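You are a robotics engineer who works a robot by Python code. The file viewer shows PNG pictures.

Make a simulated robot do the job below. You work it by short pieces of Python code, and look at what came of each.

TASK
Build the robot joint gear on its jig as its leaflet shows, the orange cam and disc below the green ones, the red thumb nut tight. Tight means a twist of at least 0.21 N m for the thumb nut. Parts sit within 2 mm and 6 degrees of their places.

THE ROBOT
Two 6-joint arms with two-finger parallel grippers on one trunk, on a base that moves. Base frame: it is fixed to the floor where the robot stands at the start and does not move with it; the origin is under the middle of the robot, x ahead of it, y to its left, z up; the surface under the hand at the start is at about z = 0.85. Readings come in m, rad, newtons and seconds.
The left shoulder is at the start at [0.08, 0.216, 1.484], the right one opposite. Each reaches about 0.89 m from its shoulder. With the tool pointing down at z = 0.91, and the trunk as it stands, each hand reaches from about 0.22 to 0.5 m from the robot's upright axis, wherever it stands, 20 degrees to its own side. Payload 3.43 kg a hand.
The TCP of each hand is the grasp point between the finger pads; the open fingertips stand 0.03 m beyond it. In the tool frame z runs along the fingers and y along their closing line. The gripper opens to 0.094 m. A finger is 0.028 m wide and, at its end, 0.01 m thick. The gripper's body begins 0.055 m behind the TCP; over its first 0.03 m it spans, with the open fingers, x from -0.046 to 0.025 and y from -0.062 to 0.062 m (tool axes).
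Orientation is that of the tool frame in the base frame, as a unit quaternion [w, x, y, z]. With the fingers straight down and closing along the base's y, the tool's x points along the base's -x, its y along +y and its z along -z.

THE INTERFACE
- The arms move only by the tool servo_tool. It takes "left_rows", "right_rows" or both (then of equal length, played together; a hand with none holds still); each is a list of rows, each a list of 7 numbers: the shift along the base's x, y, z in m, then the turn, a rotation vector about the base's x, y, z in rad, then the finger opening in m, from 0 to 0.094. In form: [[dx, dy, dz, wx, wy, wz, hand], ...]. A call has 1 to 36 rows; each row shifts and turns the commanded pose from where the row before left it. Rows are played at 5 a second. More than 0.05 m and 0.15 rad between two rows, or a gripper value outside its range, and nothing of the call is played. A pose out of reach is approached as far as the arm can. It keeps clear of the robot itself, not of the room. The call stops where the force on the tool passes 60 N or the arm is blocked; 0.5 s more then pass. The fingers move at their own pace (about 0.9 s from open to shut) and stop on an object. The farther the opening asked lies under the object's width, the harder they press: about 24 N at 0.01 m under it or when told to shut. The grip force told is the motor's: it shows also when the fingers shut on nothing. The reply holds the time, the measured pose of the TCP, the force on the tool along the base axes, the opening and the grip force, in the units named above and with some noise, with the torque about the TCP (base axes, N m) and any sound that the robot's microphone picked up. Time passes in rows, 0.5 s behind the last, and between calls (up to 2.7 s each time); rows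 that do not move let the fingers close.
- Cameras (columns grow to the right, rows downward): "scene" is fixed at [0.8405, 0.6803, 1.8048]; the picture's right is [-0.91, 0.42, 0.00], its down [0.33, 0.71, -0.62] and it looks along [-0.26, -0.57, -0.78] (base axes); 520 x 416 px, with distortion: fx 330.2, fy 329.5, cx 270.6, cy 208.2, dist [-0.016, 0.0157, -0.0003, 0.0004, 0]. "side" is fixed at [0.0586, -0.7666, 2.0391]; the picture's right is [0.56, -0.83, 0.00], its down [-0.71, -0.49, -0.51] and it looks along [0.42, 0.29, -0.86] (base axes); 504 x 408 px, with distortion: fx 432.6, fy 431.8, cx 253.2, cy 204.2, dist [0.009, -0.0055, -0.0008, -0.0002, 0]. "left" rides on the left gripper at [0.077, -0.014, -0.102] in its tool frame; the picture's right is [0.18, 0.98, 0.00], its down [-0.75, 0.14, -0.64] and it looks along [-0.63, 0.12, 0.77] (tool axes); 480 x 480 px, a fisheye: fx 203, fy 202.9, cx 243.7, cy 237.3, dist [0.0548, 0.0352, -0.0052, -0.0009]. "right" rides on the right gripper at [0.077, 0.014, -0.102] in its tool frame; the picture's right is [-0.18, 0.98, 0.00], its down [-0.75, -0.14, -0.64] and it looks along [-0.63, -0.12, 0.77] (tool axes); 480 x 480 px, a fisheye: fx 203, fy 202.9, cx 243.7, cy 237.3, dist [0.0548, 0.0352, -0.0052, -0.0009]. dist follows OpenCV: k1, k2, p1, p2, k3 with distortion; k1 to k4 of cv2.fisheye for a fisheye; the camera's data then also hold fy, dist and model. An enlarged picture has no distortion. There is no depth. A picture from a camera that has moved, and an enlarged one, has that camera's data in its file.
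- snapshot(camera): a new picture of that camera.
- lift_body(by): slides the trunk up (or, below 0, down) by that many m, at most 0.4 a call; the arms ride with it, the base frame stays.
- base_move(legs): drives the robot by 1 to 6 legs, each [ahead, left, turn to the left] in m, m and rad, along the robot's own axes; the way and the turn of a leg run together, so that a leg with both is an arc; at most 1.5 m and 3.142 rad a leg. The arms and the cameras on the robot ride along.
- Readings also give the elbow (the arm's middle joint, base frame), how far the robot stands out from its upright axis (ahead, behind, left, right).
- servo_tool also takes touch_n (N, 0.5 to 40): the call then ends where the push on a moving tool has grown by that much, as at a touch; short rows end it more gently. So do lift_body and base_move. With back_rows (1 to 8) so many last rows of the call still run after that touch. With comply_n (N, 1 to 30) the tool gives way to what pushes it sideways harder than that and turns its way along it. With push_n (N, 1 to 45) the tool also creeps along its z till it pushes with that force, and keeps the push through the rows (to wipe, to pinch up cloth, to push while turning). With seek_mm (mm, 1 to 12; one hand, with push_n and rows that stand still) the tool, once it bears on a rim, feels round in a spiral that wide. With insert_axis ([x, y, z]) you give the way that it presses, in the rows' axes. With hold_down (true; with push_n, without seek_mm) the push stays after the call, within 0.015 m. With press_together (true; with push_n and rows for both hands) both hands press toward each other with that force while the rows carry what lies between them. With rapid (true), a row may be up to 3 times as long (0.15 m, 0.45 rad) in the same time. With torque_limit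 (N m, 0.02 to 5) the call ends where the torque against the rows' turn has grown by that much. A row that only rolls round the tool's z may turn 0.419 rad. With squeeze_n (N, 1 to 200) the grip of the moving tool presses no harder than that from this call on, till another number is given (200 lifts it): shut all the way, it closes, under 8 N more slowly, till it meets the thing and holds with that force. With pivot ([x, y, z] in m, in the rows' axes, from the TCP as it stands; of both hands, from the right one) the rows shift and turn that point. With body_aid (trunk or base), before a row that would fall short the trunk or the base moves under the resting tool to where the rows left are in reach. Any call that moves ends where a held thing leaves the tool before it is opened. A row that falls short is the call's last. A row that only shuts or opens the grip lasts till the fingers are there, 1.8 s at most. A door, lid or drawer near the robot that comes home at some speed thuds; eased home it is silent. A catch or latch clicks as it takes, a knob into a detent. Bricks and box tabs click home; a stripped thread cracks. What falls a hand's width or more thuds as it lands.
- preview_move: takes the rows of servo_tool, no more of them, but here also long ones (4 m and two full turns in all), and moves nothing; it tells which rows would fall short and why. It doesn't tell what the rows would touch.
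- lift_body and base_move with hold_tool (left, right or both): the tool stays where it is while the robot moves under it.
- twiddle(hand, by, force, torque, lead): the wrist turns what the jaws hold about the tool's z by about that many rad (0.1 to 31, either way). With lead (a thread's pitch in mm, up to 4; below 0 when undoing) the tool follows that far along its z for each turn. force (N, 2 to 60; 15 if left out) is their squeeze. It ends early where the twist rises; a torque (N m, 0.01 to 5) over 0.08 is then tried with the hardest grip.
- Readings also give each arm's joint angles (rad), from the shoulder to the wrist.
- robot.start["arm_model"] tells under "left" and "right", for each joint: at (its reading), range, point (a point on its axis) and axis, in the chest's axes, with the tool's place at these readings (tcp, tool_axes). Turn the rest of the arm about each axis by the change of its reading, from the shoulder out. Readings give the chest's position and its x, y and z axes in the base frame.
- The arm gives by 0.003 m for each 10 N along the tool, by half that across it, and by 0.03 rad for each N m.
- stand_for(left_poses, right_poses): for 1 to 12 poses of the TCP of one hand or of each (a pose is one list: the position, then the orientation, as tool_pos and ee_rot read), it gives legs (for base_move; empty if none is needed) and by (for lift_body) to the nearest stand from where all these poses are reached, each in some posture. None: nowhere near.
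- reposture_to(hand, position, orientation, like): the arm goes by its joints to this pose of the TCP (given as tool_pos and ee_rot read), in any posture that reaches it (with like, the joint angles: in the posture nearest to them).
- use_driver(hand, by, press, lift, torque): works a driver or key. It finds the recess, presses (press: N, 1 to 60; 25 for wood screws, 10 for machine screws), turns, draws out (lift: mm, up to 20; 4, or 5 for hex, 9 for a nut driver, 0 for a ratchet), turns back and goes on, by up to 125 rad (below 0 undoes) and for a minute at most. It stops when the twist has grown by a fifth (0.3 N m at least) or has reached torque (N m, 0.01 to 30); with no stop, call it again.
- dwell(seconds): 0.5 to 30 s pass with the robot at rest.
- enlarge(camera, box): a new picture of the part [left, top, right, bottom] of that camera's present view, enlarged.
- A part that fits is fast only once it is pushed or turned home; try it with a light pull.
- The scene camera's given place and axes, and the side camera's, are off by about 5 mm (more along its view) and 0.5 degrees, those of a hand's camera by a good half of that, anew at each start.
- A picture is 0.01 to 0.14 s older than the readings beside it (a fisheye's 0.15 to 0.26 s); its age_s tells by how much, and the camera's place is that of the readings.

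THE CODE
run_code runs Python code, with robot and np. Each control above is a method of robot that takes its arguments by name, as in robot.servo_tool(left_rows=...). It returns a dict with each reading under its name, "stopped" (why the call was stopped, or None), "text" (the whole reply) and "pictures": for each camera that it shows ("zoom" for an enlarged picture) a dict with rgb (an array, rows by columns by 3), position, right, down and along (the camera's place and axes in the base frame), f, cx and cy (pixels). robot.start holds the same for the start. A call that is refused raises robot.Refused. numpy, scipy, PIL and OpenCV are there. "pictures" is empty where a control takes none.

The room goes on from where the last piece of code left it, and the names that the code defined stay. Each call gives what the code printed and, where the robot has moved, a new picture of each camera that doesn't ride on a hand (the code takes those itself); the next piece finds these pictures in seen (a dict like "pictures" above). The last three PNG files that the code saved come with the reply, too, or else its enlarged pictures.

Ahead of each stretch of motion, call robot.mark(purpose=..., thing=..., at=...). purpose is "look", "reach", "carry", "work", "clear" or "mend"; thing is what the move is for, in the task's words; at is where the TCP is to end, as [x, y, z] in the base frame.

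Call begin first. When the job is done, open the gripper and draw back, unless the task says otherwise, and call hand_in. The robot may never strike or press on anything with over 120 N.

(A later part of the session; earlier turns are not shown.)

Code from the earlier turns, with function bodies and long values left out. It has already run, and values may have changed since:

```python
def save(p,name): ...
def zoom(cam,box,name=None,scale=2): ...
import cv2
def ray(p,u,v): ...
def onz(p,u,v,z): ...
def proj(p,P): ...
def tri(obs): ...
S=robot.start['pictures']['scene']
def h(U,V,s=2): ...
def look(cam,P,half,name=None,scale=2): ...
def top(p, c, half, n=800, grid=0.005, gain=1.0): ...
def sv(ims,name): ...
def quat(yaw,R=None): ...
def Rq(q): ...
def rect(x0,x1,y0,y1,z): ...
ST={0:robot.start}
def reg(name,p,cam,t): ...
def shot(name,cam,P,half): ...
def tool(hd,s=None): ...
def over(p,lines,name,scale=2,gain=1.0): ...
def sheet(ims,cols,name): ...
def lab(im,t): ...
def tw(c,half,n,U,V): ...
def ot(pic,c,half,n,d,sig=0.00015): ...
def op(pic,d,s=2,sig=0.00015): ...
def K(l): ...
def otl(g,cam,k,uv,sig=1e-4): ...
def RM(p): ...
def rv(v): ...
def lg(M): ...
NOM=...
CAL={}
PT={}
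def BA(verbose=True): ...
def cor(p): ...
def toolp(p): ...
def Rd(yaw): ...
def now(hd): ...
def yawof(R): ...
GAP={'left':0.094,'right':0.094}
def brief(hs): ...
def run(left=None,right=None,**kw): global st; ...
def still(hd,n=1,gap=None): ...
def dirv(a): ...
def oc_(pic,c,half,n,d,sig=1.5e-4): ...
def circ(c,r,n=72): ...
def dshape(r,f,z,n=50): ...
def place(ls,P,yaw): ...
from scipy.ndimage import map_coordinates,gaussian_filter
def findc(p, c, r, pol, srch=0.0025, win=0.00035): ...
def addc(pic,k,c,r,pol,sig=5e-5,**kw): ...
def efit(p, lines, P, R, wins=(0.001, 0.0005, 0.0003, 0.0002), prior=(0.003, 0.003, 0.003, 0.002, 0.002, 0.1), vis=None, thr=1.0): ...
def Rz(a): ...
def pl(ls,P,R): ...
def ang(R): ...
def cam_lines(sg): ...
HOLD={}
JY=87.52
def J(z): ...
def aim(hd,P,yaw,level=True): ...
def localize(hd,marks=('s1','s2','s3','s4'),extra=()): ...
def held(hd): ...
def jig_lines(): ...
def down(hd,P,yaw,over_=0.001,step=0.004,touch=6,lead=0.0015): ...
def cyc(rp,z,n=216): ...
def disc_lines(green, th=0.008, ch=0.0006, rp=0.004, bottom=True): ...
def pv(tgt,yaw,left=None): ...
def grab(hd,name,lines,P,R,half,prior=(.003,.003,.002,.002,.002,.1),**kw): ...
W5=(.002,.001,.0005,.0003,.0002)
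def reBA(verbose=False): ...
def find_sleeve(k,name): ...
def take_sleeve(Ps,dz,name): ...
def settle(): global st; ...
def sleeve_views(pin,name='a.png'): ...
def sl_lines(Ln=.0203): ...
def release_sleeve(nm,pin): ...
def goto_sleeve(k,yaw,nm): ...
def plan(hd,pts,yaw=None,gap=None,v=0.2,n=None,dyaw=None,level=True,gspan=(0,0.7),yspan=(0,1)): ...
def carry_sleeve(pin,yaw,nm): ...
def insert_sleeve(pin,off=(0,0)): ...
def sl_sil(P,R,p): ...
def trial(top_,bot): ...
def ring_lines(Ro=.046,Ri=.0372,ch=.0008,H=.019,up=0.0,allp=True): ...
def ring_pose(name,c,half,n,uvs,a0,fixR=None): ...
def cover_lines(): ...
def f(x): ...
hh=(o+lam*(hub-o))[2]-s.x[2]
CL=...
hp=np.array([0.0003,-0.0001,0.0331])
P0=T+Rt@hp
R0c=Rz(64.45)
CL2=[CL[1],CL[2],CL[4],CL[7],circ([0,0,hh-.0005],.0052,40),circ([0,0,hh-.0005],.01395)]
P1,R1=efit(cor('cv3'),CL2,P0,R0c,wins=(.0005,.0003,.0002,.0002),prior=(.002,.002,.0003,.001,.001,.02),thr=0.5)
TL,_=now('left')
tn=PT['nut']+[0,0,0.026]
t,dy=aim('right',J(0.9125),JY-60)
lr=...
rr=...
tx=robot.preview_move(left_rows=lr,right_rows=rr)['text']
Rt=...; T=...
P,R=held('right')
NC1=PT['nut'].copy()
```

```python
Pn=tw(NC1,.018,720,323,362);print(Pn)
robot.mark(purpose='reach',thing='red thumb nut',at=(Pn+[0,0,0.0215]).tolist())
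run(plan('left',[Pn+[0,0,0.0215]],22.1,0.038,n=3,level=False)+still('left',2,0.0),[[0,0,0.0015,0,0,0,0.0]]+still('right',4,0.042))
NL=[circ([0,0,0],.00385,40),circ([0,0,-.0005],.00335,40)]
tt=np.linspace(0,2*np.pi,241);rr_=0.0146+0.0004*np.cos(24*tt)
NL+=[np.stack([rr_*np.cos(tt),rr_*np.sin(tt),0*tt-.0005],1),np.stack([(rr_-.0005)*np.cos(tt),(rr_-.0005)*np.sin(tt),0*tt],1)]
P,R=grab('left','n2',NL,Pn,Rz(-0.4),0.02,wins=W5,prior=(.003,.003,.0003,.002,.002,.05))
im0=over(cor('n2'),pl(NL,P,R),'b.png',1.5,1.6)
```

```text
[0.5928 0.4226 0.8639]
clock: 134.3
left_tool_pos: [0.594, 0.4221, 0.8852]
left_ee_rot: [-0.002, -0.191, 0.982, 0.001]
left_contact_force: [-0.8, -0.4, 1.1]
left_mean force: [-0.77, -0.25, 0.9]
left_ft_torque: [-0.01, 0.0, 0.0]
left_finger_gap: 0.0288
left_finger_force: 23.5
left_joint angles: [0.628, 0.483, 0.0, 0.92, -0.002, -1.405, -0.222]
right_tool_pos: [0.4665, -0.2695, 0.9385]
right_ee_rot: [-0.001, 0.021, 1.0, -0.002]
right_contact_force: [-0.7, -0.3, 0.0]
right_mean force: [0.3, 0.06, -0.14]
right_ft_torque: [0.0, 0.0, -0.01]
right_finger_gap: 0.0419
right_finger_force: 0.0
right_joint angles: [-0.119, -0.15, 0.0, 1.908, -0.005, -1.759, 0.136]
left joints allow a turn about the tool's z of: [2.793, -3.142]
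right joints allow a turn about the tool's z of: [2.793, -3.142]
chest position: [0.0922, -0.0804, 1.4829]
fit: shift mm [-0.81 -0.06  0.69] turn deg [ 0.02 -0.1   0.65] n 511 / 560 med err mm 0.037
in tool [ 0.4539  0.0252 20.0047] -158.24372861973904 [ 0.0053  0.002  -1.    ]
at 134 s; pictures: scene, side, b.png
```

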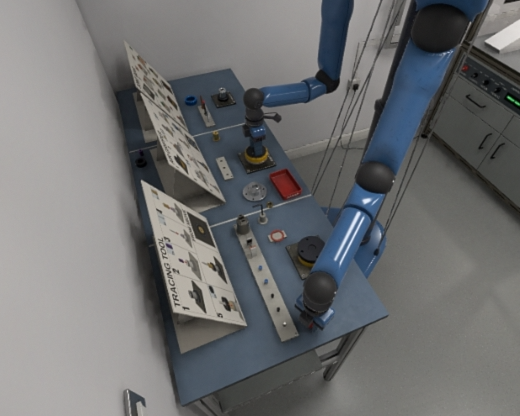

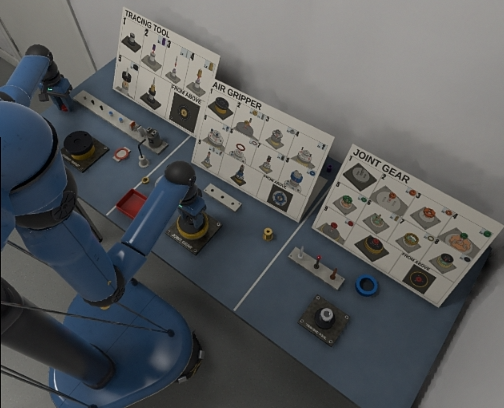

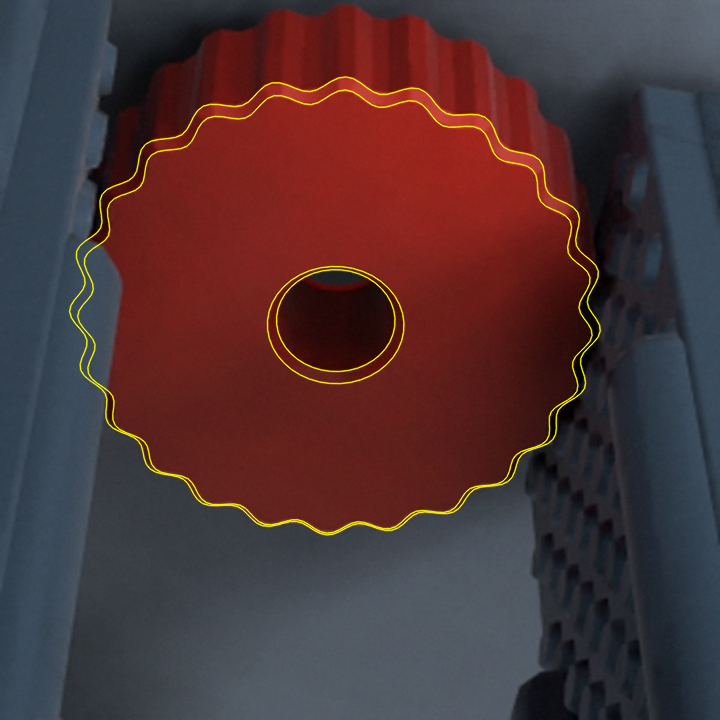

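```python
TL,_=now('left');T,_=now('right')
t,dy=aim('left',J(0.939),ang(held('left')[1])+68)
lr=plan('left',[TL+[0,-0.002,0.035],[0.582,0.37,0.965],[0.51,0.05,0.99],[0.47,-0.22,0.985],t+[0,0.001,0.012],t],dyaw=dy,n=25,yspan=(0.15,0.9))
rr=plan('right',[T+[0,0,0.018],T+[-0.001,-0.004,0.03],[0.445,-0.37,0.984],[0.40,-0.54,0.985]],20,n=14,yspan=(0.3,1))+still('right',11)
tx=robot.preview_move(left_rows=lr,right_rows=rr)['text'];print(tx)
if tx.startswith('every'):
    robot.mark(purpose='carry',thing='red thumb nut',at=(t-[0,0,0.008]).tolist())
    run(lr,rr);settle();localize('left');localize('right')
    P,R=grab('left','n3',NL,*held('left'),0.02,prior=(.003,.003,.0001,.002,.002,.05));print('nut-tip',(P-PT['tip'])*1e3,R[:,2])
    shot('nS8','scene',J(0.925),0.028);shot('nR8','right',J(0.925),0.028)
    NA=NL+[circ([0,0,-.0095],.0148)]
    sheet([over(cor('nS8'),pl(NA,P,R)+jig_lines()[:4],None,1.73,1.7)[:720,90:810],over(cor('nR8'),pl(NA,P,R)+jig_lines()[:4],None,1.5,2)],2,'a.png')
```

```text
every row is in reach
clock: 139.7
left_tool_pos: [0.4681, -0.27, 0.96]
left_ee_rot: [0.003, -0.706, 0.708, 0.002]
left_contact_force: [0.2, -0.1, -0.3]
left_ft_torque: [0.01, 0.0, -0.02]
left_finger_gap: 0.0288
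left_finger_force: 24.4
left_joint angles: [-0.927, 0.41, 0.0, 1.272, -0.005, -1.688, 2.515]
right_tool_pos: [0.3995, -0.5422, 0.9847]
right_ee_rot: [-0.002, -0.169, 0.986, 0.004]
right_contact_force: [-0.4, 0.0, 0.0]
right_ft_torque: [-0.01, -0.02, 0.0]
right_finger_gap: 0.0419
right_finger_force: 0.2
right_joint angles: [0.785, -0.03, 0.0, 1.936, 0.002, -1.913, -1.15]
left joints allow a turn about the tool's z of: [5.411, -0.349]
right joints allow a turn about the tool's z of: [4.014, -1.745]
chest position: [0.0923, -0.0807, 1.4829]
s1l34 s1 [-1.37  0.51] 2.58 0.99 True
s2l34 s2 [-1.49  2.6 ] 2.38 0.33 False
s3l34 s3 [-0.75  0.34] 2.57 1.0 True
s4l34 s4 [-0.41  0.97] 2.57 0.98 True
localized [ 0.77 -0.22 -1.17  0.53  0.6  -1.6 ] chi2 17.3
s1r35 s1 [-0.72 -0.41] 2.56 0.89 True
s2r35 s2 [-0.68 -0.33] 2.54 0.86 True
s3r35 s3 [-0.55 -0.55] 2.64 0.5 False
s4r35 s4 [ 2.36 -1.04] 2.42 0.31 False
localized [ 0.5   0.34  0.2   0.64 -0.33  0.36] chi2 3.7
fit: shift mm [0.   0.09 0.01] turn deg [ 0.05  0.03 -0.09] n 511 / 560 med err mm 0.039
in tool [ 0.3678  0.0227 19.9977] -158.14959823128987 [ 0.0062  0.0016 -1.    ]
nut-tip [ 1.8487 -0.8519 19.297 ] [-0.0023 -0.014   0.9999]
at 140 s; pictures: scene, side, a.png
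```

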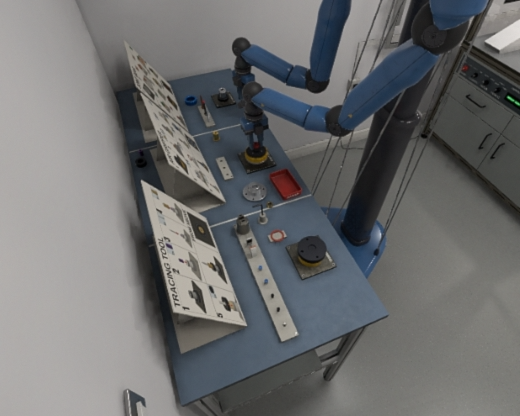

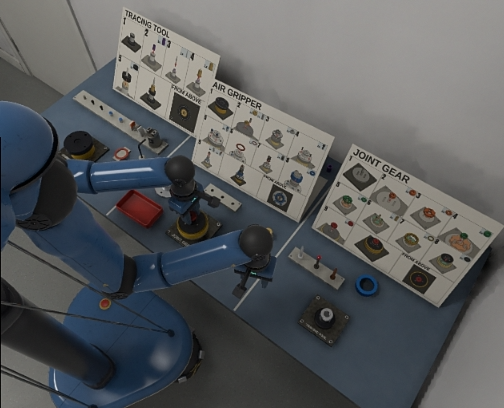

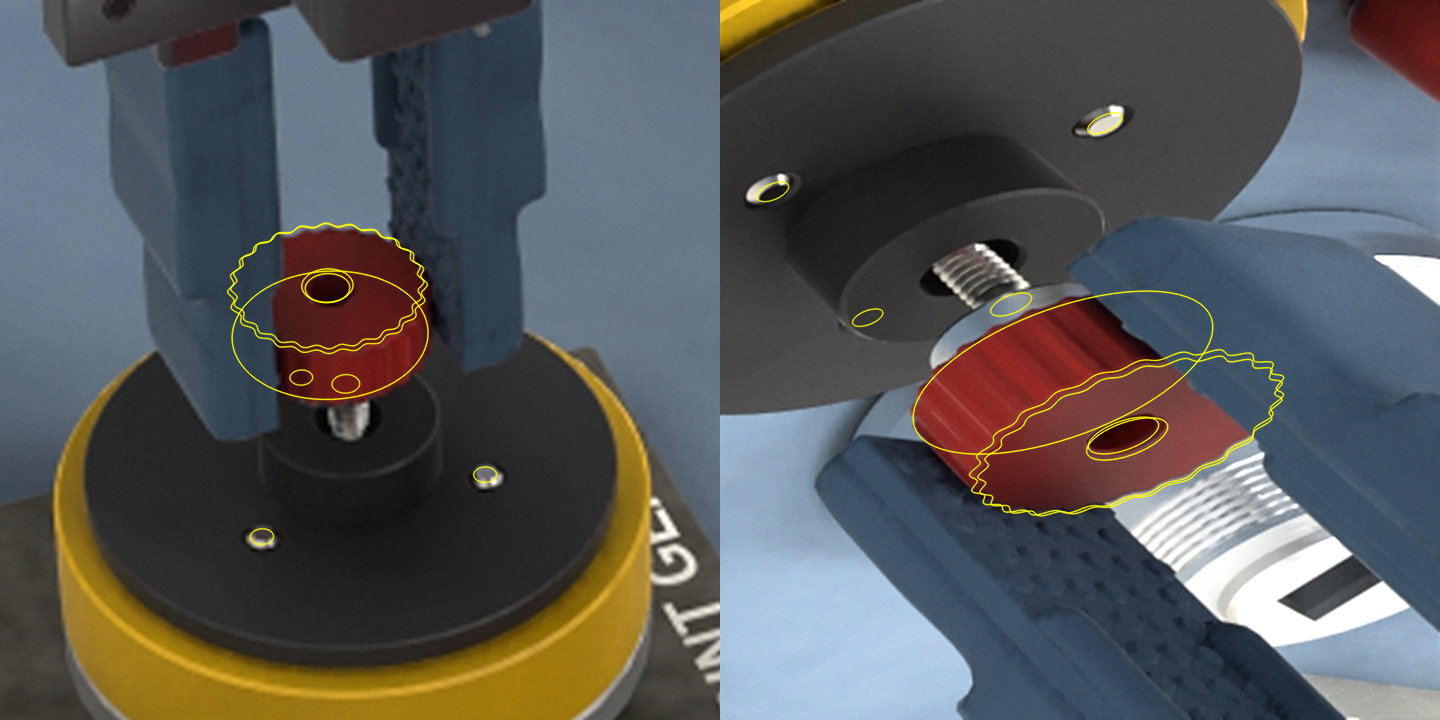

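```python
T,Rt=now('left');w=np.cross(-Rt[:,2],[0,0,1]);P,R=held('left')
Pb=P-0.012*R[:,2];d=J(0)-(T+rv(w)@(Pb-T));print(w,d)
run(left=[[float(d[0]),float(d[1]),-0.001,*map(float,w),0.0]]+[[0,0,-0.002,0,0,0,0.0]]*5,touch_n=4)
settle();localize('left');P,R=held('left');print('nut-tip',(P-PT['tip'])*1e3,R[:,2],'tool axis',(now('left')[0]-J(0))*1e3)
localize('right',('s1','s2'))
shot('nS8','scene',J(0.925),0.028);shot('nR8','right',J(0.925),0.028)
sheet([over(cor('nS8'),pl(NA,P,R)+jig_lines()[:4],None,1.73,1.7)[:720,90:810],over(cor('nR8'),pl(NA,P,R)+jig_lines()[:4],None,1.5,2)],2,'a.png')
```

```text
[-0.0078  0.0007  0.    ] [-0.0018  0.001  -0.927 ]
clock: 141.7
left_tool_pos: [0.4657, -0.2689, 0.9548]
left_ee_rot: [0.0, -0.705, 0.709, 0.002]
left_contact_force: [0.1, 0.2, 0.6]
left_ft_torque: [0.04, 0.0, -0.01]
left_finger_gap: 0.0286
left_finger_force: 23.8
left_joint angles: [-0.925, 0.403, 0.0, 1.269, 0.002, -1.676, 2.513]
left joints allow a turn about the tool's z of: [5.411, -0.349]
chest position: [0.0922, -0.0806, 1.4829]
stopped in row 5 (left hand): the force on the tool changed by as much as was asked; the commanded pose now lies on the row's line, as far along as the tool got
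s1l36 s1 [-1.18  0.75] 2.58 0.99 True
s2l36 s2 [-0.76 -1.2 ] 2.54 0.26 False
s3l36 s3 [-0.79  0.5 ] 2.57 1.0 True
s4l36 s4 [-0.39  0.97] 2.57 1.0 True
localized [ 0.71 -0.45 -0.8   0.48  0.88 -2.1 ] chi2 14.5
nut-tip [ 0.0246  0.0843 14.7126] [-0.0003 -0.0067  1.    ] tool axis [  0.0262   0.3829 954.418 ]
s1r37 s1 [-0.73 -0.53] 2.56 0.88 True
s2r37 s2 [-0.7  -0.46] 2.53 0.86 True
localized [ 0.5   0.4   0.23  0.6  -0.34  0.35] chi2 4.1
at 142 s; pictures: scene, side, a.png
```

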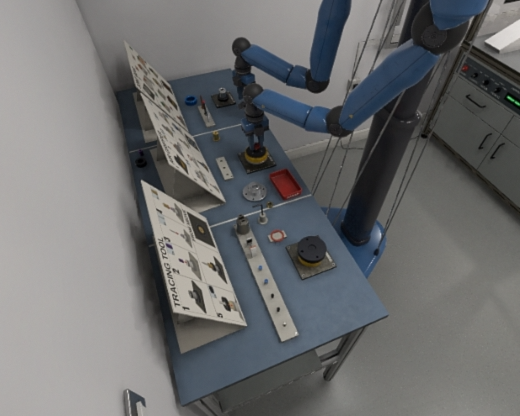

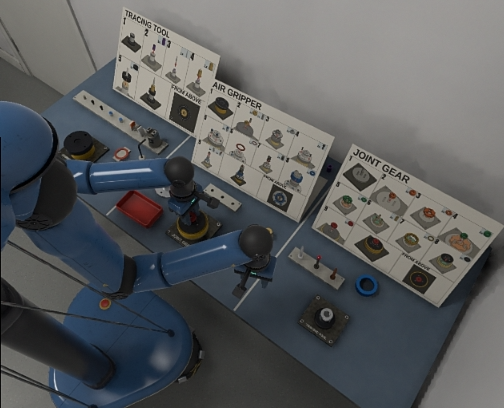

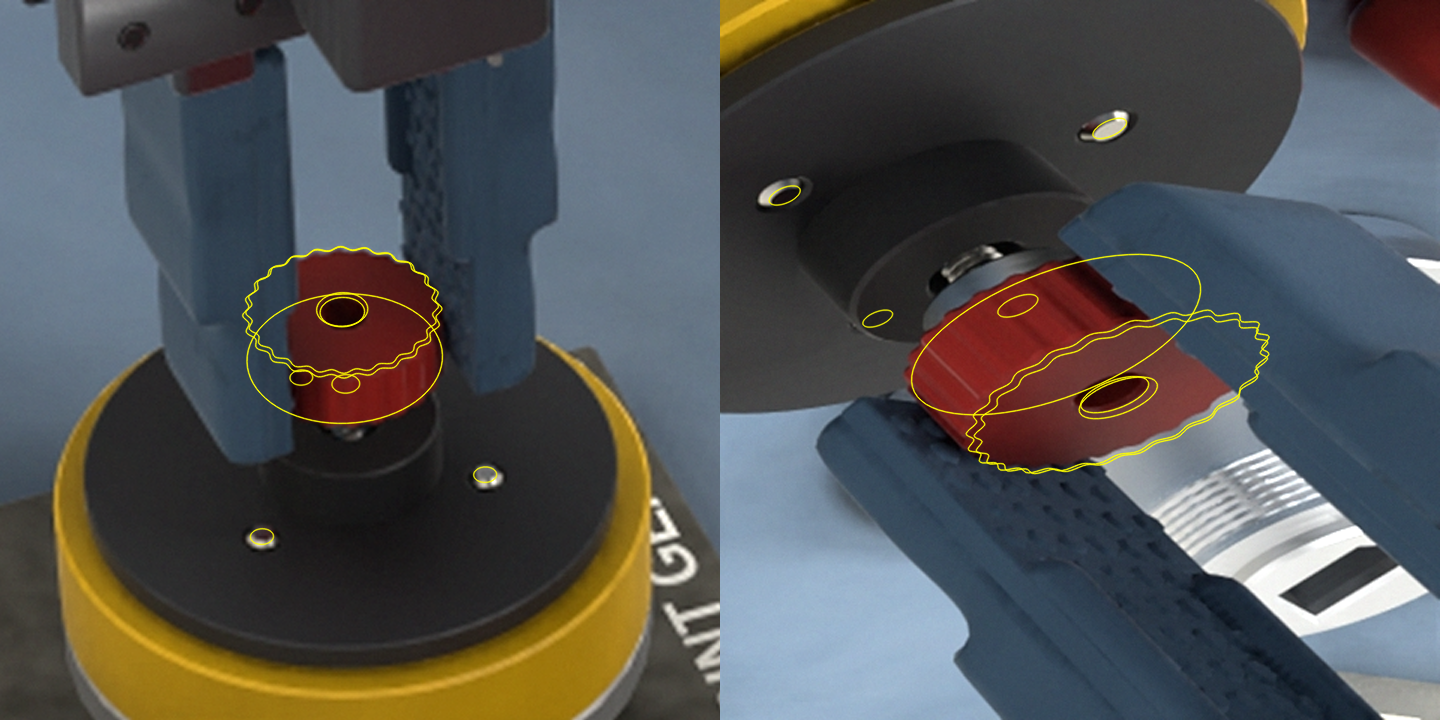

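```python
T,Rt=now('left')
rows=still('left',2)+[[0,0,0,0,0,-a,0.0] for a in [0.15,0.3]+[0.4]*11+[0.25]]
tx=robot.preview_move(left_rows=rows)['text'];print(tx)
def nutlook(name='a.png'):
    shot('nS8','scene',J(0.922),0.026);shot('nR8','right',J(0.922),0.026)
    sheet([over(cor('nS8'),jig_lines()[1:4],None,1.73,1.7)[:720,90:810],over(cor('nR8'),jig_lines()[1:4],None,1.5,2)],2,name)
if tx.startswith('every'):
    robot.mark(purpose='work',thing='red thumb nut',at=(T-[0,0,0.006]).tolist())
    run(left=rows,push_n=5,torque_limit=0.2)
    settle();brief(['left']);localize('left')
    P,R=grab('left','n4',NL,*held('left'),0.02,prior=(.003,.003,.0003,.005,.005,.05));print('nut-tip',(P-PT['tip'])*1e3,R[:,2],'tool axis',(now('left')[0]-J(0))*1e3)
    nutlook()
```

```text
every row is in reach
clock: 146.4
left_tool_pos: [0.4656, -0.2693, 0.9542]
left_ee_rot: [0.003, 0.981, -0.193, 0.0]
left_contact_force: [-1.6, -0.7, 5.3]
left_ft_torque: [-0.02, 0.03, 0.02]
left_finger_gap: 0.0284
left_finger_force: 23.9
left_joint angles: [-0.925, 0.401, 0.0, 1.267, 0.003, -1.667, -2.583]
left joints allow a turn about the tool's z of: [0.349, -5.585]
chest position: [0.0917, -0.0805, 1.4829]
clock: 146.9
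left_tool_pos: [0.4656, -0.2693, 0.9542]
left_ee_rot: [0.003, 0.981, -0.194, 0.0]
left_contact_force: [-1.4, -0.6, 6.3]
left_mean force: [-1.13, -0.76, 4.63]
left_ft_torque: [0.0, 0.01, 0.03]
left_finger_gap: 0.0284
left_finger_force: 23.6
left_joint angles: [-0.925, 0.401, 0.0, 1.267, 0.003, -1.667, -2.583]
chest position: [0.0915, -0.08, 1.4832]
s1l38 s1 [-1.45 -0.8 ] 2.57 0.89 True
s2l38 s2 [-3.14 -3.05] 2.62 0.33 False
s3l38 s3 [-0.79 -0.91] 2.57 1.0 True
s4l38 s4 [-0.53 -0.54] 2.57 1.0 True
localized [ 0.46  0.57 -0.89  1.78  0.9  -1.5 ] chi2 14.5
fit: shift mm [ 0.04 -0.05  0.08] turn deg [-0.01 -0.1   4.95] n 469 / 560 med err mm 0.052
in tool [ 0.4266  0.0538 19.9145] -163.09863023104316 [ 0.0044  0.0015 -1.    ]
nut-tip [ 0.5276 -0.1576 13.7554] [ 0.0044 -0.0004  1.    ] tool axis [  0.1231   0.0503 953.377 ]
at 147 s; pictures: scene, side, a.png
```

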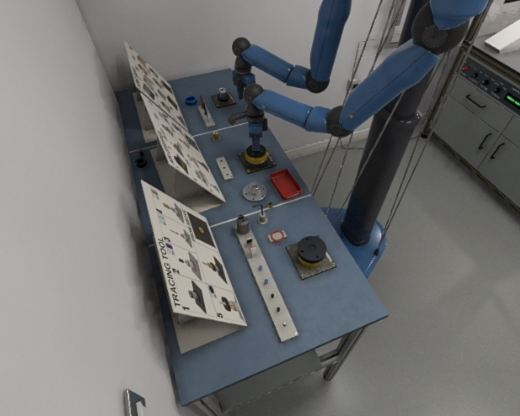

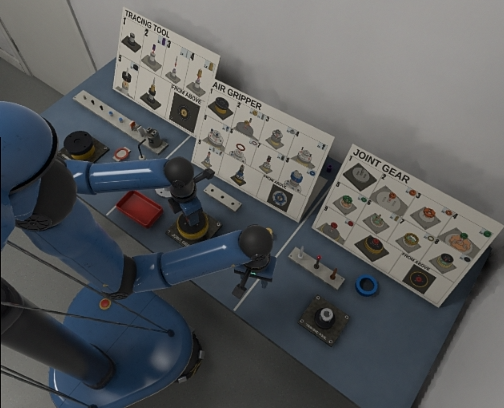

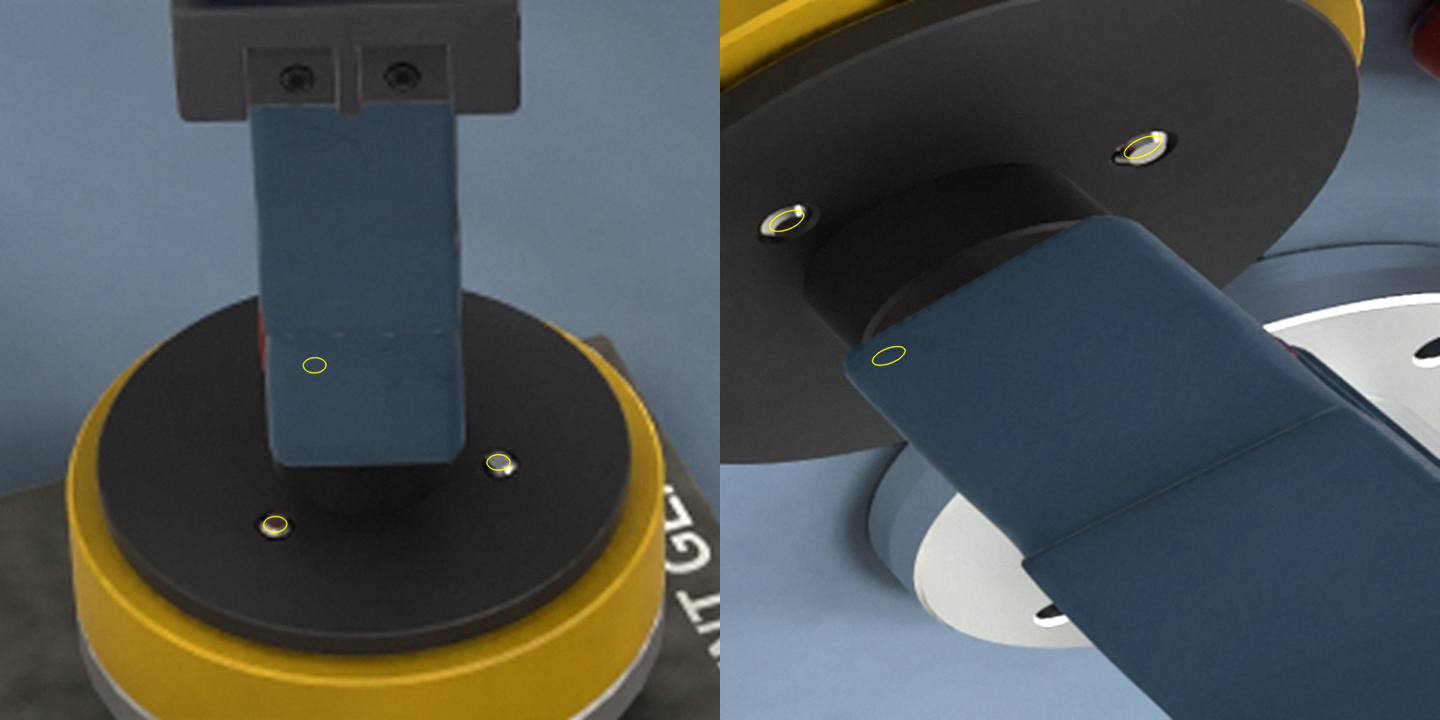

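```python
run(left=[[0,0,0.0014,0,0,0,0.0]]*2+still('left',3))
```

```text
clock: 147.9
left_tool_pos: [0.4656, -0.2692, 0.9542]
left_ee_rot: [0.003, 0.981, -0.194, 0.0]
left_contact_force: [-0.1, -2.8, -2.2]
left_mean force: [-1.27, -2.16, -1.43]
left_ft_torque: [-0.04, 0.02, 0.01]
left_finger_gap: 0.0284
left_finger_force: 23.8
left_joint angles: [-0.925, 0.398, 0.0, 1.274, 0.005, -1.669, -2.585]
left joints allow a turn about the tool's z of: [0.349, -5.585]
chest position: [0.0924, -0.0799, 1.4841]
at 148 s; pictures: scene, side
```

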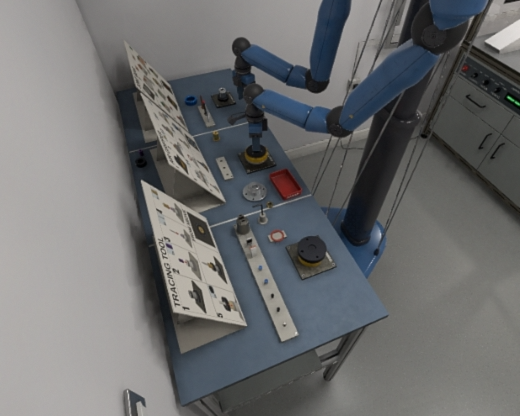

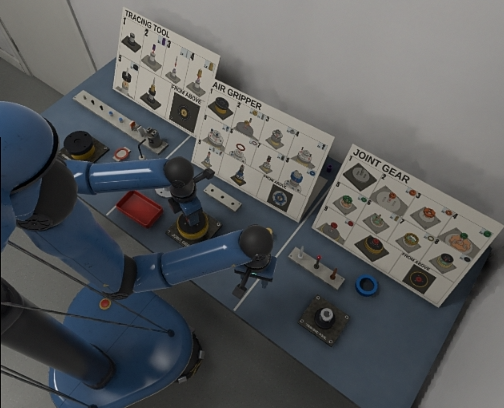

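```python
st=robot.twiddle(hand='left',by=31,force=15,torque=0.28,lead=1.0);ST[st['clock']]=st;brief(['left']);GAP['left']=st['left_finger_gap']
nutlook()
```

```text
clock: 205.3
left_tool_pos: [0.4667, -0.2709, 0.9507]
left_ee_rot: [0.0, 0.844, 0.537, -0.001]
left_contact_force: [-0.2, -0.5, -1.4]
left_mean force: [-0.54, 0.16, 0.34]
left_ft_torque: [-0.04, 0.02, 0.0]
left_finger_gap: 0.0442
left_finger_force: 0.0
left_joint angles: [-0.927, 0.405, 0.0, 1.251, 0.002, -1.655, -1.059]
chest position: [0.0926, -0.0794, 1.4841]
fingers rolled: 20.246
strokes: 9
stopped: it turns too hard, or the strokes slip, at about 0.23 N m
at 205 s; pictures: scene, side, a.png
```

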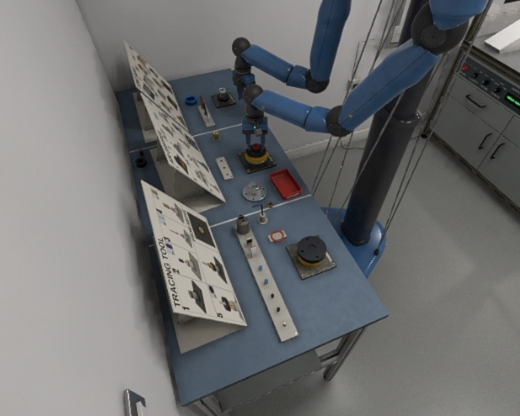

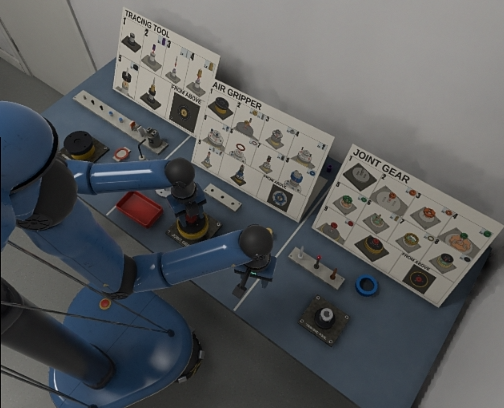

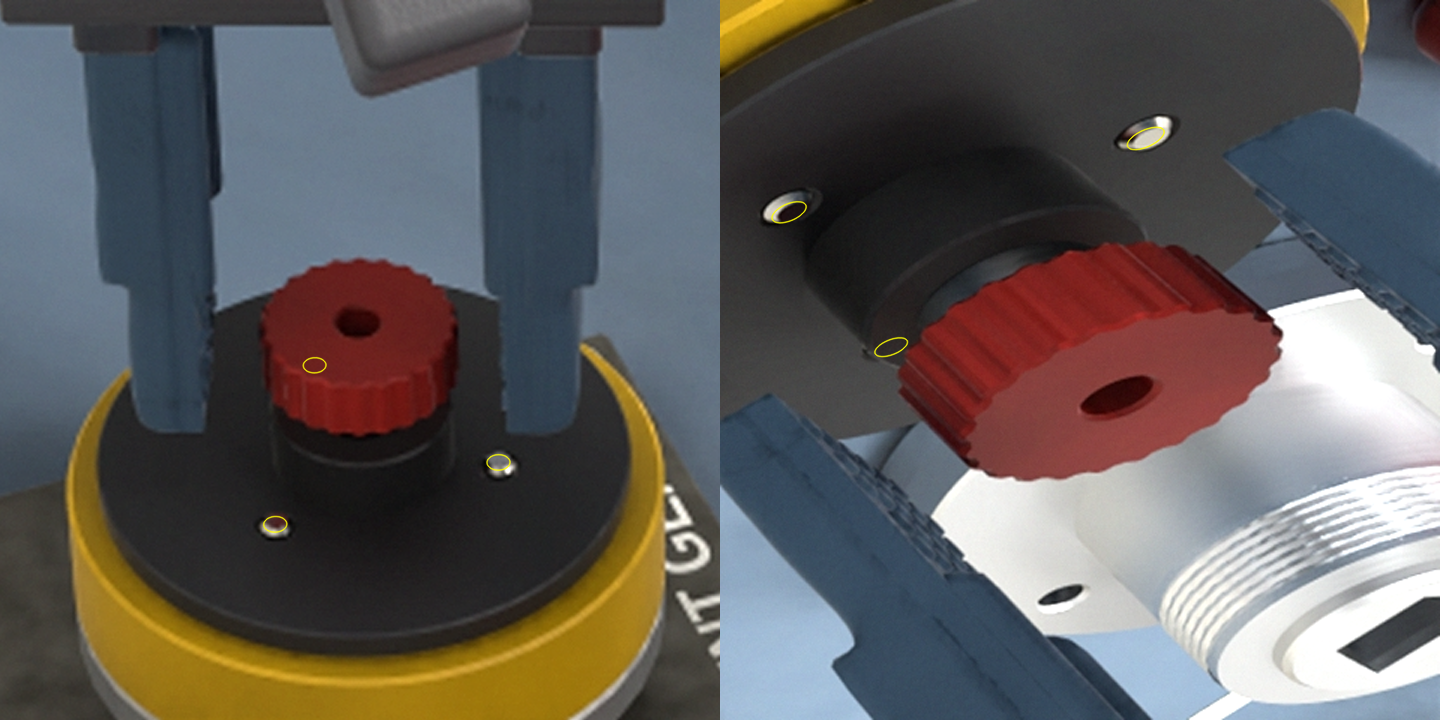

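```python
localize('left');localize('right',('s1','s2'))
shot('nS9','scene',J(0.922),0.02);shot('nR9','right',J(0.92),0.02);shot('nL9','left',J(0.925),0.02);shot('nD9','side',J(0.92),0.02)
NC9=J(0.929)
sheet([lab(top(cor(n),NC9,0.018,360,0.005,1.8),n) for n in('nS9','nR9','nL9','nD9')],4,'a.png')
sv([top(cor('nR9'),J(0.9139),0.018,720,0.005,3.5),top(cor('nS9'),J(0.9139),0.018,720,0.005,3)],'b.png');print(now('left'))
```

```text
s1l39 s1 [ 0.19 -1.27] 2.66 0.4 False
s2l39 s2 [ 0.42 -1.06] 2.58 1.0 True
s3l39 s3 [ 0.61 -1.34] 2.54 0.97 True
s4l39 s4 [ 0.81 -1.14] 2.57 1.0 True
localized [-0.59  1.03 -0.46  0.12 -0.16 -0.66] chi2 12.7
s1r40 s1 [-0.54 -0.01] 2.57 0.88 True
s2r40 s2 [-0.43  0.26] 2.54 0.89 True
localized [ 0.47  0.24  0.07  1.05 -0.13  0.07] chi2 3.3
(array([ 0.4661, -0.2693,  0.9499]), array([[ 0.4235,  0.9059, -0.0011],
       [ 0.9059, -0.4235,  0.    ],
       [-0.0004, -0.001 , -1.    ]]))
at 205 s; pictures: a.png, b.png
```

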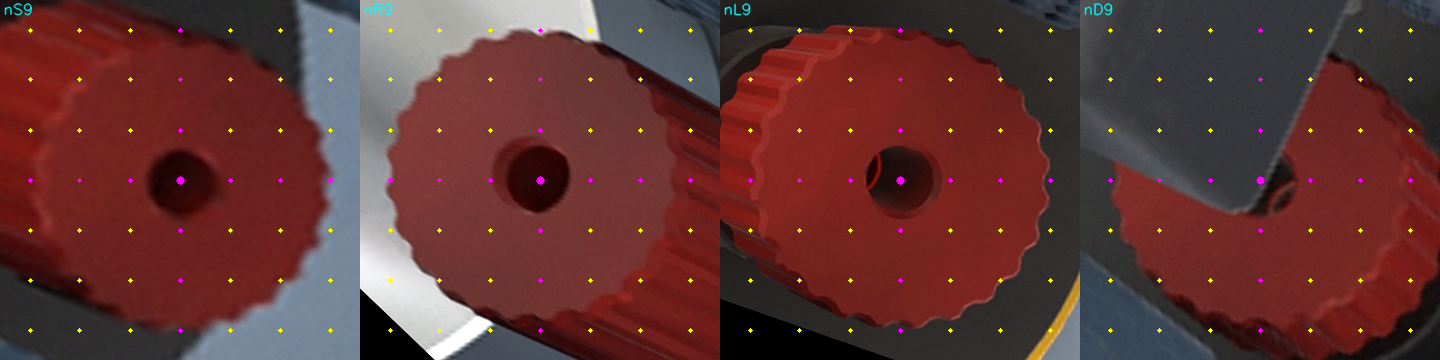

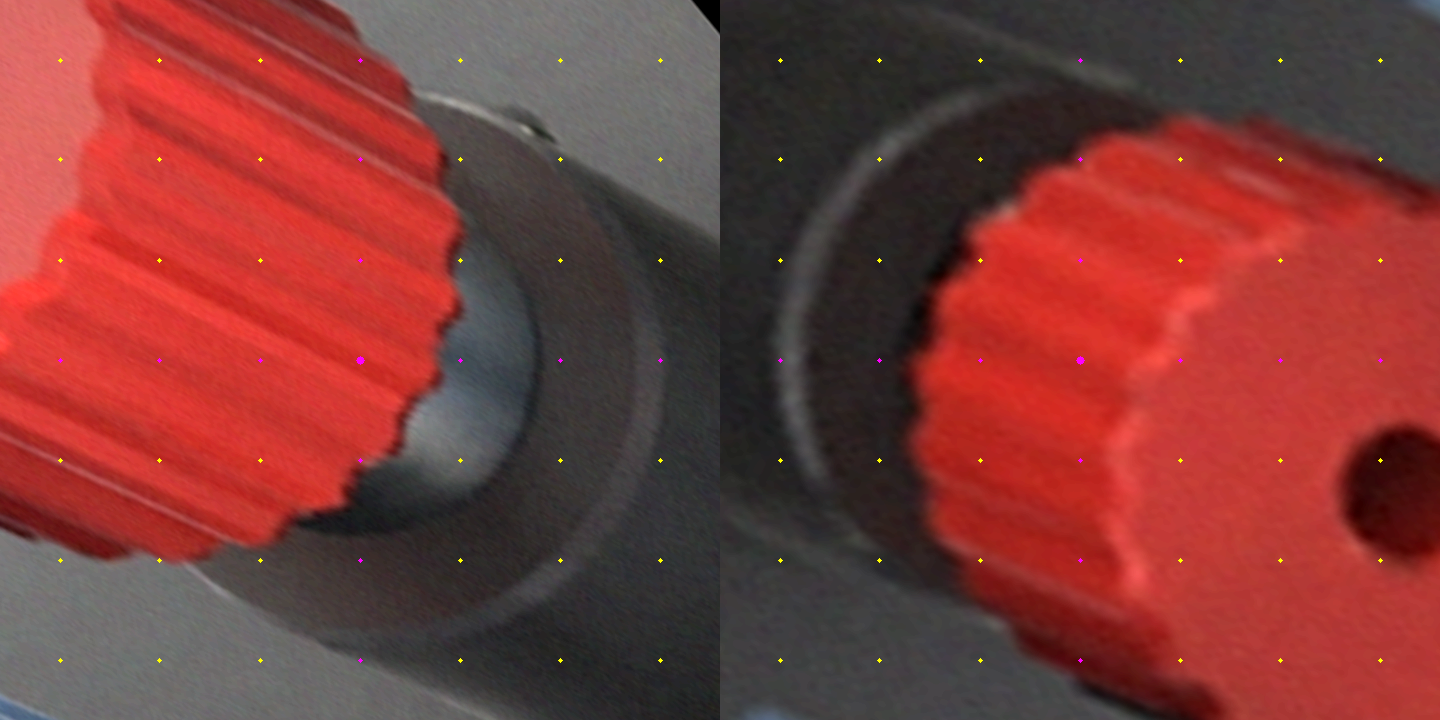

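```python
run(left=still('left',2,0.0)+[[0,0,0,0,0,-0.025,0.0]]*10,torque_limit=0.3,squeeze_n=200)
def knurl(n):
    P,R=efit(cor(n),NL,J(0.9296),Rz(0),wins=(.001,.0005),prior=(.001,.001,.0002,.001,.001,.001))
    im=top(cor(n),P,0.016,640,0).astype(float);t=np.linspace(0,2*np.pi,1440,endpoint=False)
    d=P-cor(n)['position'];a0=np.arctan2(d[1],d[0]);m=np.cos(t-a0)>np.cos(np.radians(45))
    g=map_coordinates(im[...,0]-im[...,2],[319.5-291*np.cos(t),319.5-291*np.sin(t)],order=1)[m];g-=g.mean()
    return np.degrees(np.angle((g*np.exp(24j*t[m])).sum()))/24
shot('nL10','left',J(0.925),0.02);print(knurl('nL9'),knurl('nL10'))
sheet([lab(top(cor(n),J(0.9296),0.018,500,0.005,1.8),n) for n in('nL9','nL10')],2,'a.png')
```

```text
clock: 209.8
left_tool_pos: [0.4663, -0.2707, 0.9509]
left_ee_rot: [-0.002, 0.903, 0.43, 0.0]
left_contact_force: [-1.8, 0.3, -2.1]
left_ft_torque: [-0.03, -0.02, 0.15]
left_finger_gap: 0.0282
left_finger_force: 24.1
left_joint angles: [-0.927, 0.407, 0.0, 1.251, 0.002, -1.66, -1.3]
left joints allow a turn about the tool's z of: [1.571, -4.189]
chest position: [0.0927, -0.0795, 1.4841]
fit: shift mm [-0.1   0.19  0.06] turn deg [0.03 0.04 0.08] n 438 / 560 med err mm 0.213
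fit: shift mm [ 0.17 -0.38  0.78] turn deg [-0.05  0.01  0.  ] n 366 / 560 med err mm 0.201
7.039347169161931 -4.157966987481401
at 210 s; pictures: scene, side, a.png
```

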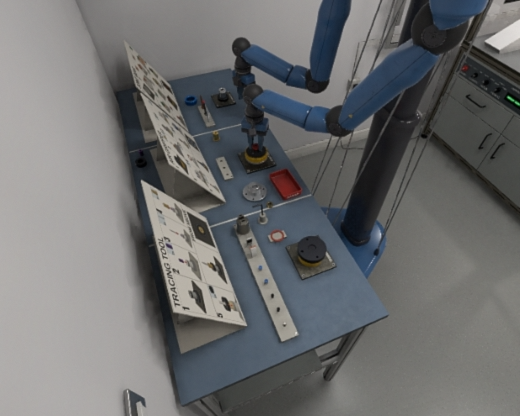

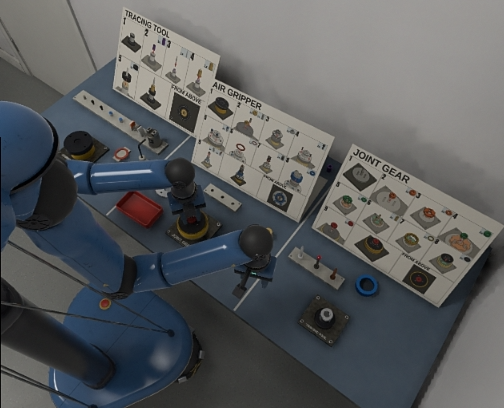

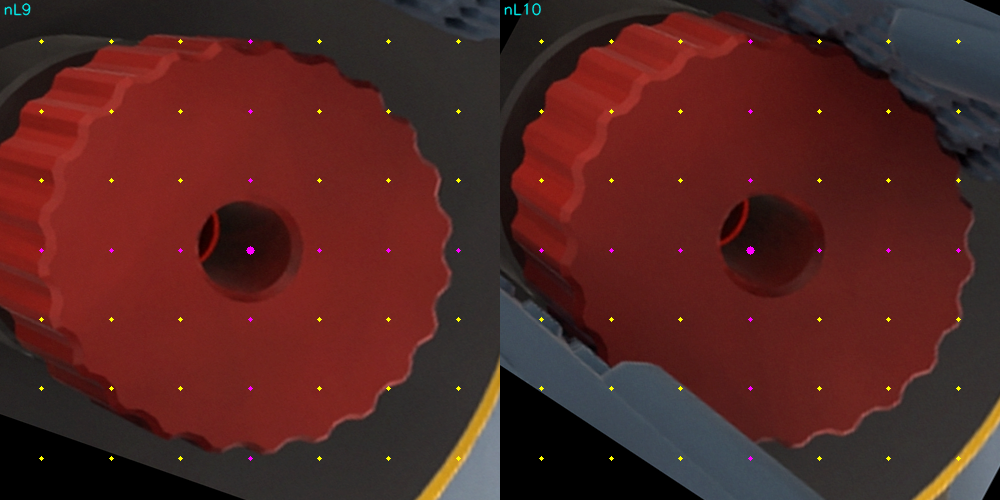

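```python
run(left=[[0,0,0,0,0,-0.04,0.0]]*20,torque_limit=0.16)
shot('nL11','left',J(0.925),0.02)
sheet([lab(over(cor(n),[],None,1.25,1.8),n) for n in('nL10','nL11')],2,'a.png')
```

```text
clock: 213.4
left_tool_pos: [0.4662, -0.2706, 0.951]
left_ee_rot: [-0.001, 0.949, 0.315, 0.0]
left_contact_force: [-0.7, 2.1, 0.1]
left_ft_torque: [-0.12, -0.06, -0.07]
left_finger_gap: 0.0282
left_finger_force: 24.2
left_joint angles: [-0.929, 0.408, 0.0, 1.246, 0.0, -1.66, -1.55]
left joints allow a turn about the tool's z of: [1.396, -4.538]
chest position: [0.0917, -0.0793, 1.4831]
stopped in row 7 (left hand): the torque grew by the amount asked; the commanded pose is now the measured one
at 213 s; pictures: scene, side, a.png
```

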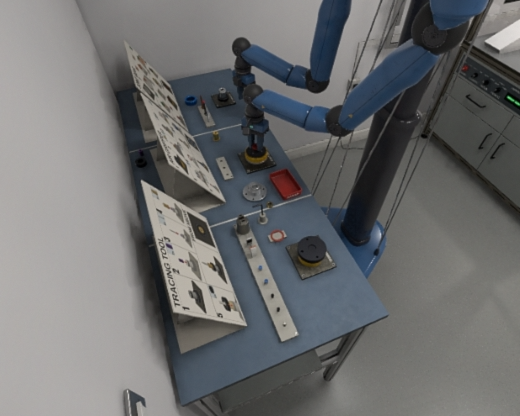

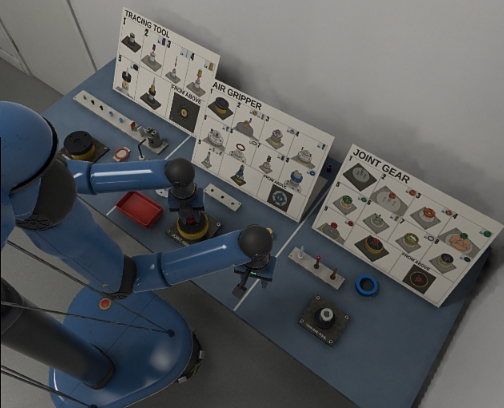

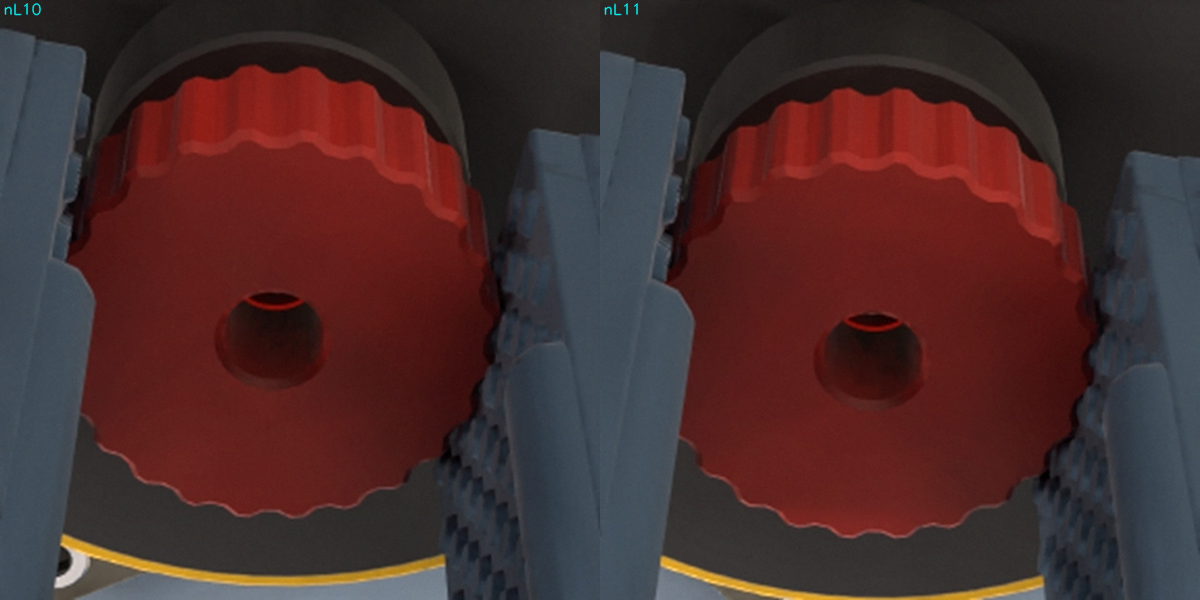

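```python
def phase(n):
    p=cor(n);P,r,q=findc(p,J(0.9291),0.00335,1,srch=0.003)
    im=top(p,P,0.016,640,0).astype(float);t=np.linspace(0,2*np.pi,1440,endpoint=False)
    d=P-p['position'];a0=np.arctan2(d[1],d[0]);t=a0+np.radians(np.linspace(-30,30,240,endpoint=False))
    rr=np.arange(270,316)[None,:]
    g=map_coordinates((im[...,0]-im[...,2])/(im.sum(2)+10),[319.5-rr*np.cos(t)[:,None],319.5-rr*np.sin(t)[:,None]],order=1)
    e=(g/g[:,:3].mean(1)[:,None]).sum(1);e-=np.polyval(np.polyfit(t,e,2),t)
    return np.degrees(np.angle((e*np.exp(24j*t)).sum()))/24
settle();shot('k0','right',J(0.928),0.018);print('start',st['left_ft_torque'],st['left_joint angles'][6],round(phase('k0'),1))
hi=0
for i in range(8):
    st=robot.servo_tool(left_rows=[[0,0,0,0,0,-0.025,0.0]]);ST[st['clock']]=st
    shot('k1','right',J(0.928),0.018);print(i,st['left_ft_torque'],st['left_joint angles'][6],st['left_finger_gap'],round(phase('k1'),1),st['stopped'],[l for l in st['text'].split('\n') if 'sound' in l])
    hi+=st['left_ft_torque'][2]>=0.25
    if hi>=2 or st['left_ft_torque'][2]>=0.29:break
```

```text
start [0.21, 0.14, -0.04] -1.548 -4.6
0 [0.12, 0.11, 0.26] -1.557 0.0282 -5.4 None []
1 [0.07, 0.05, 0.32] -1.583 0.0282 -5.6 None []
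at 215 s; pictures: scene, side, 843_zoom.png, 846_zoom.png, 849_zoom.png
```

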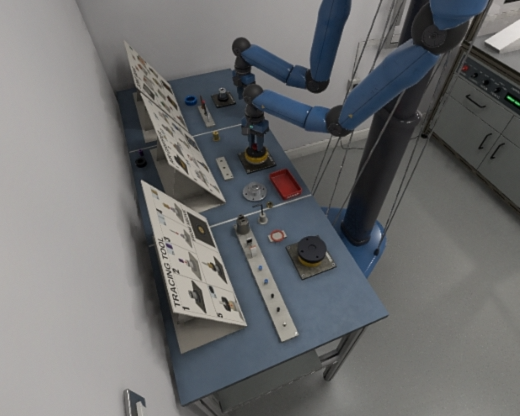

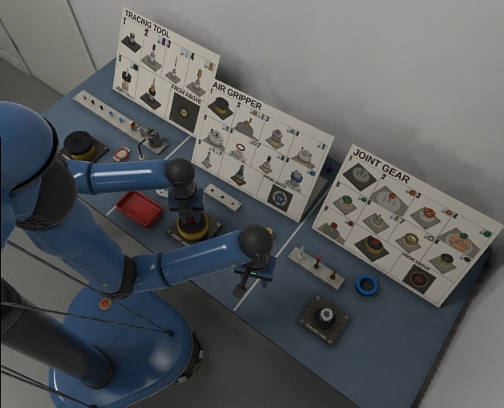

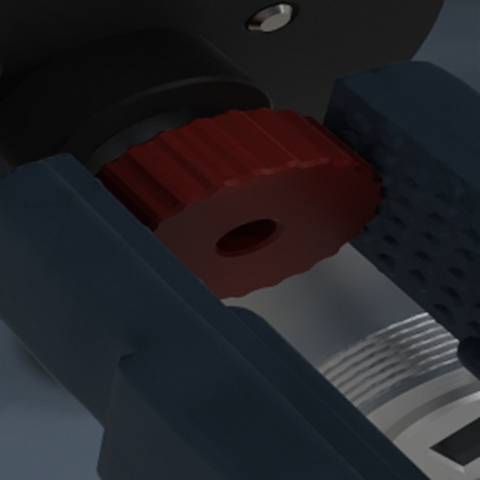

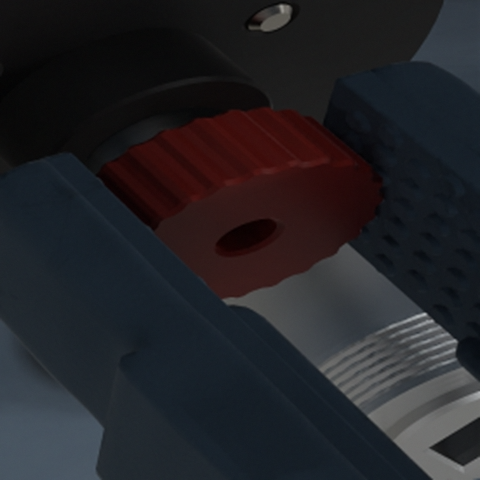

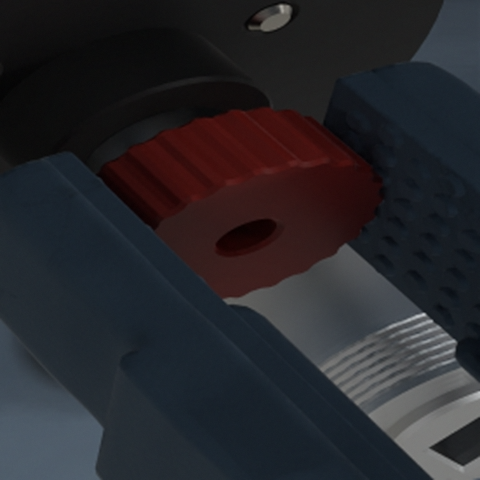

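```python
T,_=now('left')
robot.mark(purpose='clear',thing='red thumb nut',at=[0.47,-0.06,1.01])
run(left=still('left',1,0.05))
lr=plan('left',[T+[0,0,0.02],T+[0,0.01,0.038],[0.47,-0.06,1.01]],gap=0.094,n=11,gspan=(0.3,0.9))
tx=robot.preview_move(left_rows=lr)['text'];print(tx)
if tx.startswith('every'):run(left=lr)
fin=[circ(J(0.898),.0455),circ(J(0.8793),.0455),circ(J(0.9037),.0404),circ(J(0.9296),.00385)]
shot('f1','scene',J(0.9),0.06);shot('f2','side',J(0.9),0.06)
sheet([over(cor('f1'),fin,None,1.73,1.5)[:720,90:810],over(cor('f2'),fin,None,1.77,1.6)[:720,90:810]],2,'a.png')
S2=robot.snapshot(camera='scene')['pictures']['scene'];D2=robot.snapshot(camera='side')['pictures']['side']
sv([cv2.resize(x['rgb'][50:410,110:400],None,fx=2.5,fy=2.5) for x in(S,S2)],'b.png')
```

```text
clock: 216.1
left_tool_pos: [0.4665, -0.2709, 0.9503]
left_ee_rot: [-0.003, 0.956, 0.295, -0.001]
left_contact_force: [-0.3, 0.4, 0.0]
left_mean force: [-0.36, 0.05, 0.46]
left_ft_torque: [0.0, -0.02, 0.01]
left_finger_gap: 0.0504
left_finger_force: 0.0
left_joint angles: [-0.929, 0.408, 0.0, 1.246, 0.0, -1.658, -1.592]
left joints allow a turn about the tool's z of: [1.396, -4.538]
chest position: [0.092, -0.0797, 1.483]
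every row is in reach
clock: 218.7
left_tool_pos: [0.4672, -0.0594, 1.0095]
left_ee_rot: [0.001, 0.956, 0.295, 0.001]
left_contact_force: [0.6, -0.4, -0.2]
left_ft_torque: [0.02, 0.03, 0.02]
left_finger_gap: 0.0937
left_finger_force: 0.0
left_joint angles: [-0.562, 0.017, 0.0, 1.965, 0.0, -1.981, -1.958]
left joints allow a turn about the tool's z of: [1.047, -4.887]
chest position: [0.0919, -0.0796, 1.483]
at 219 s; pictures: scene, side, a.png, b.png
```

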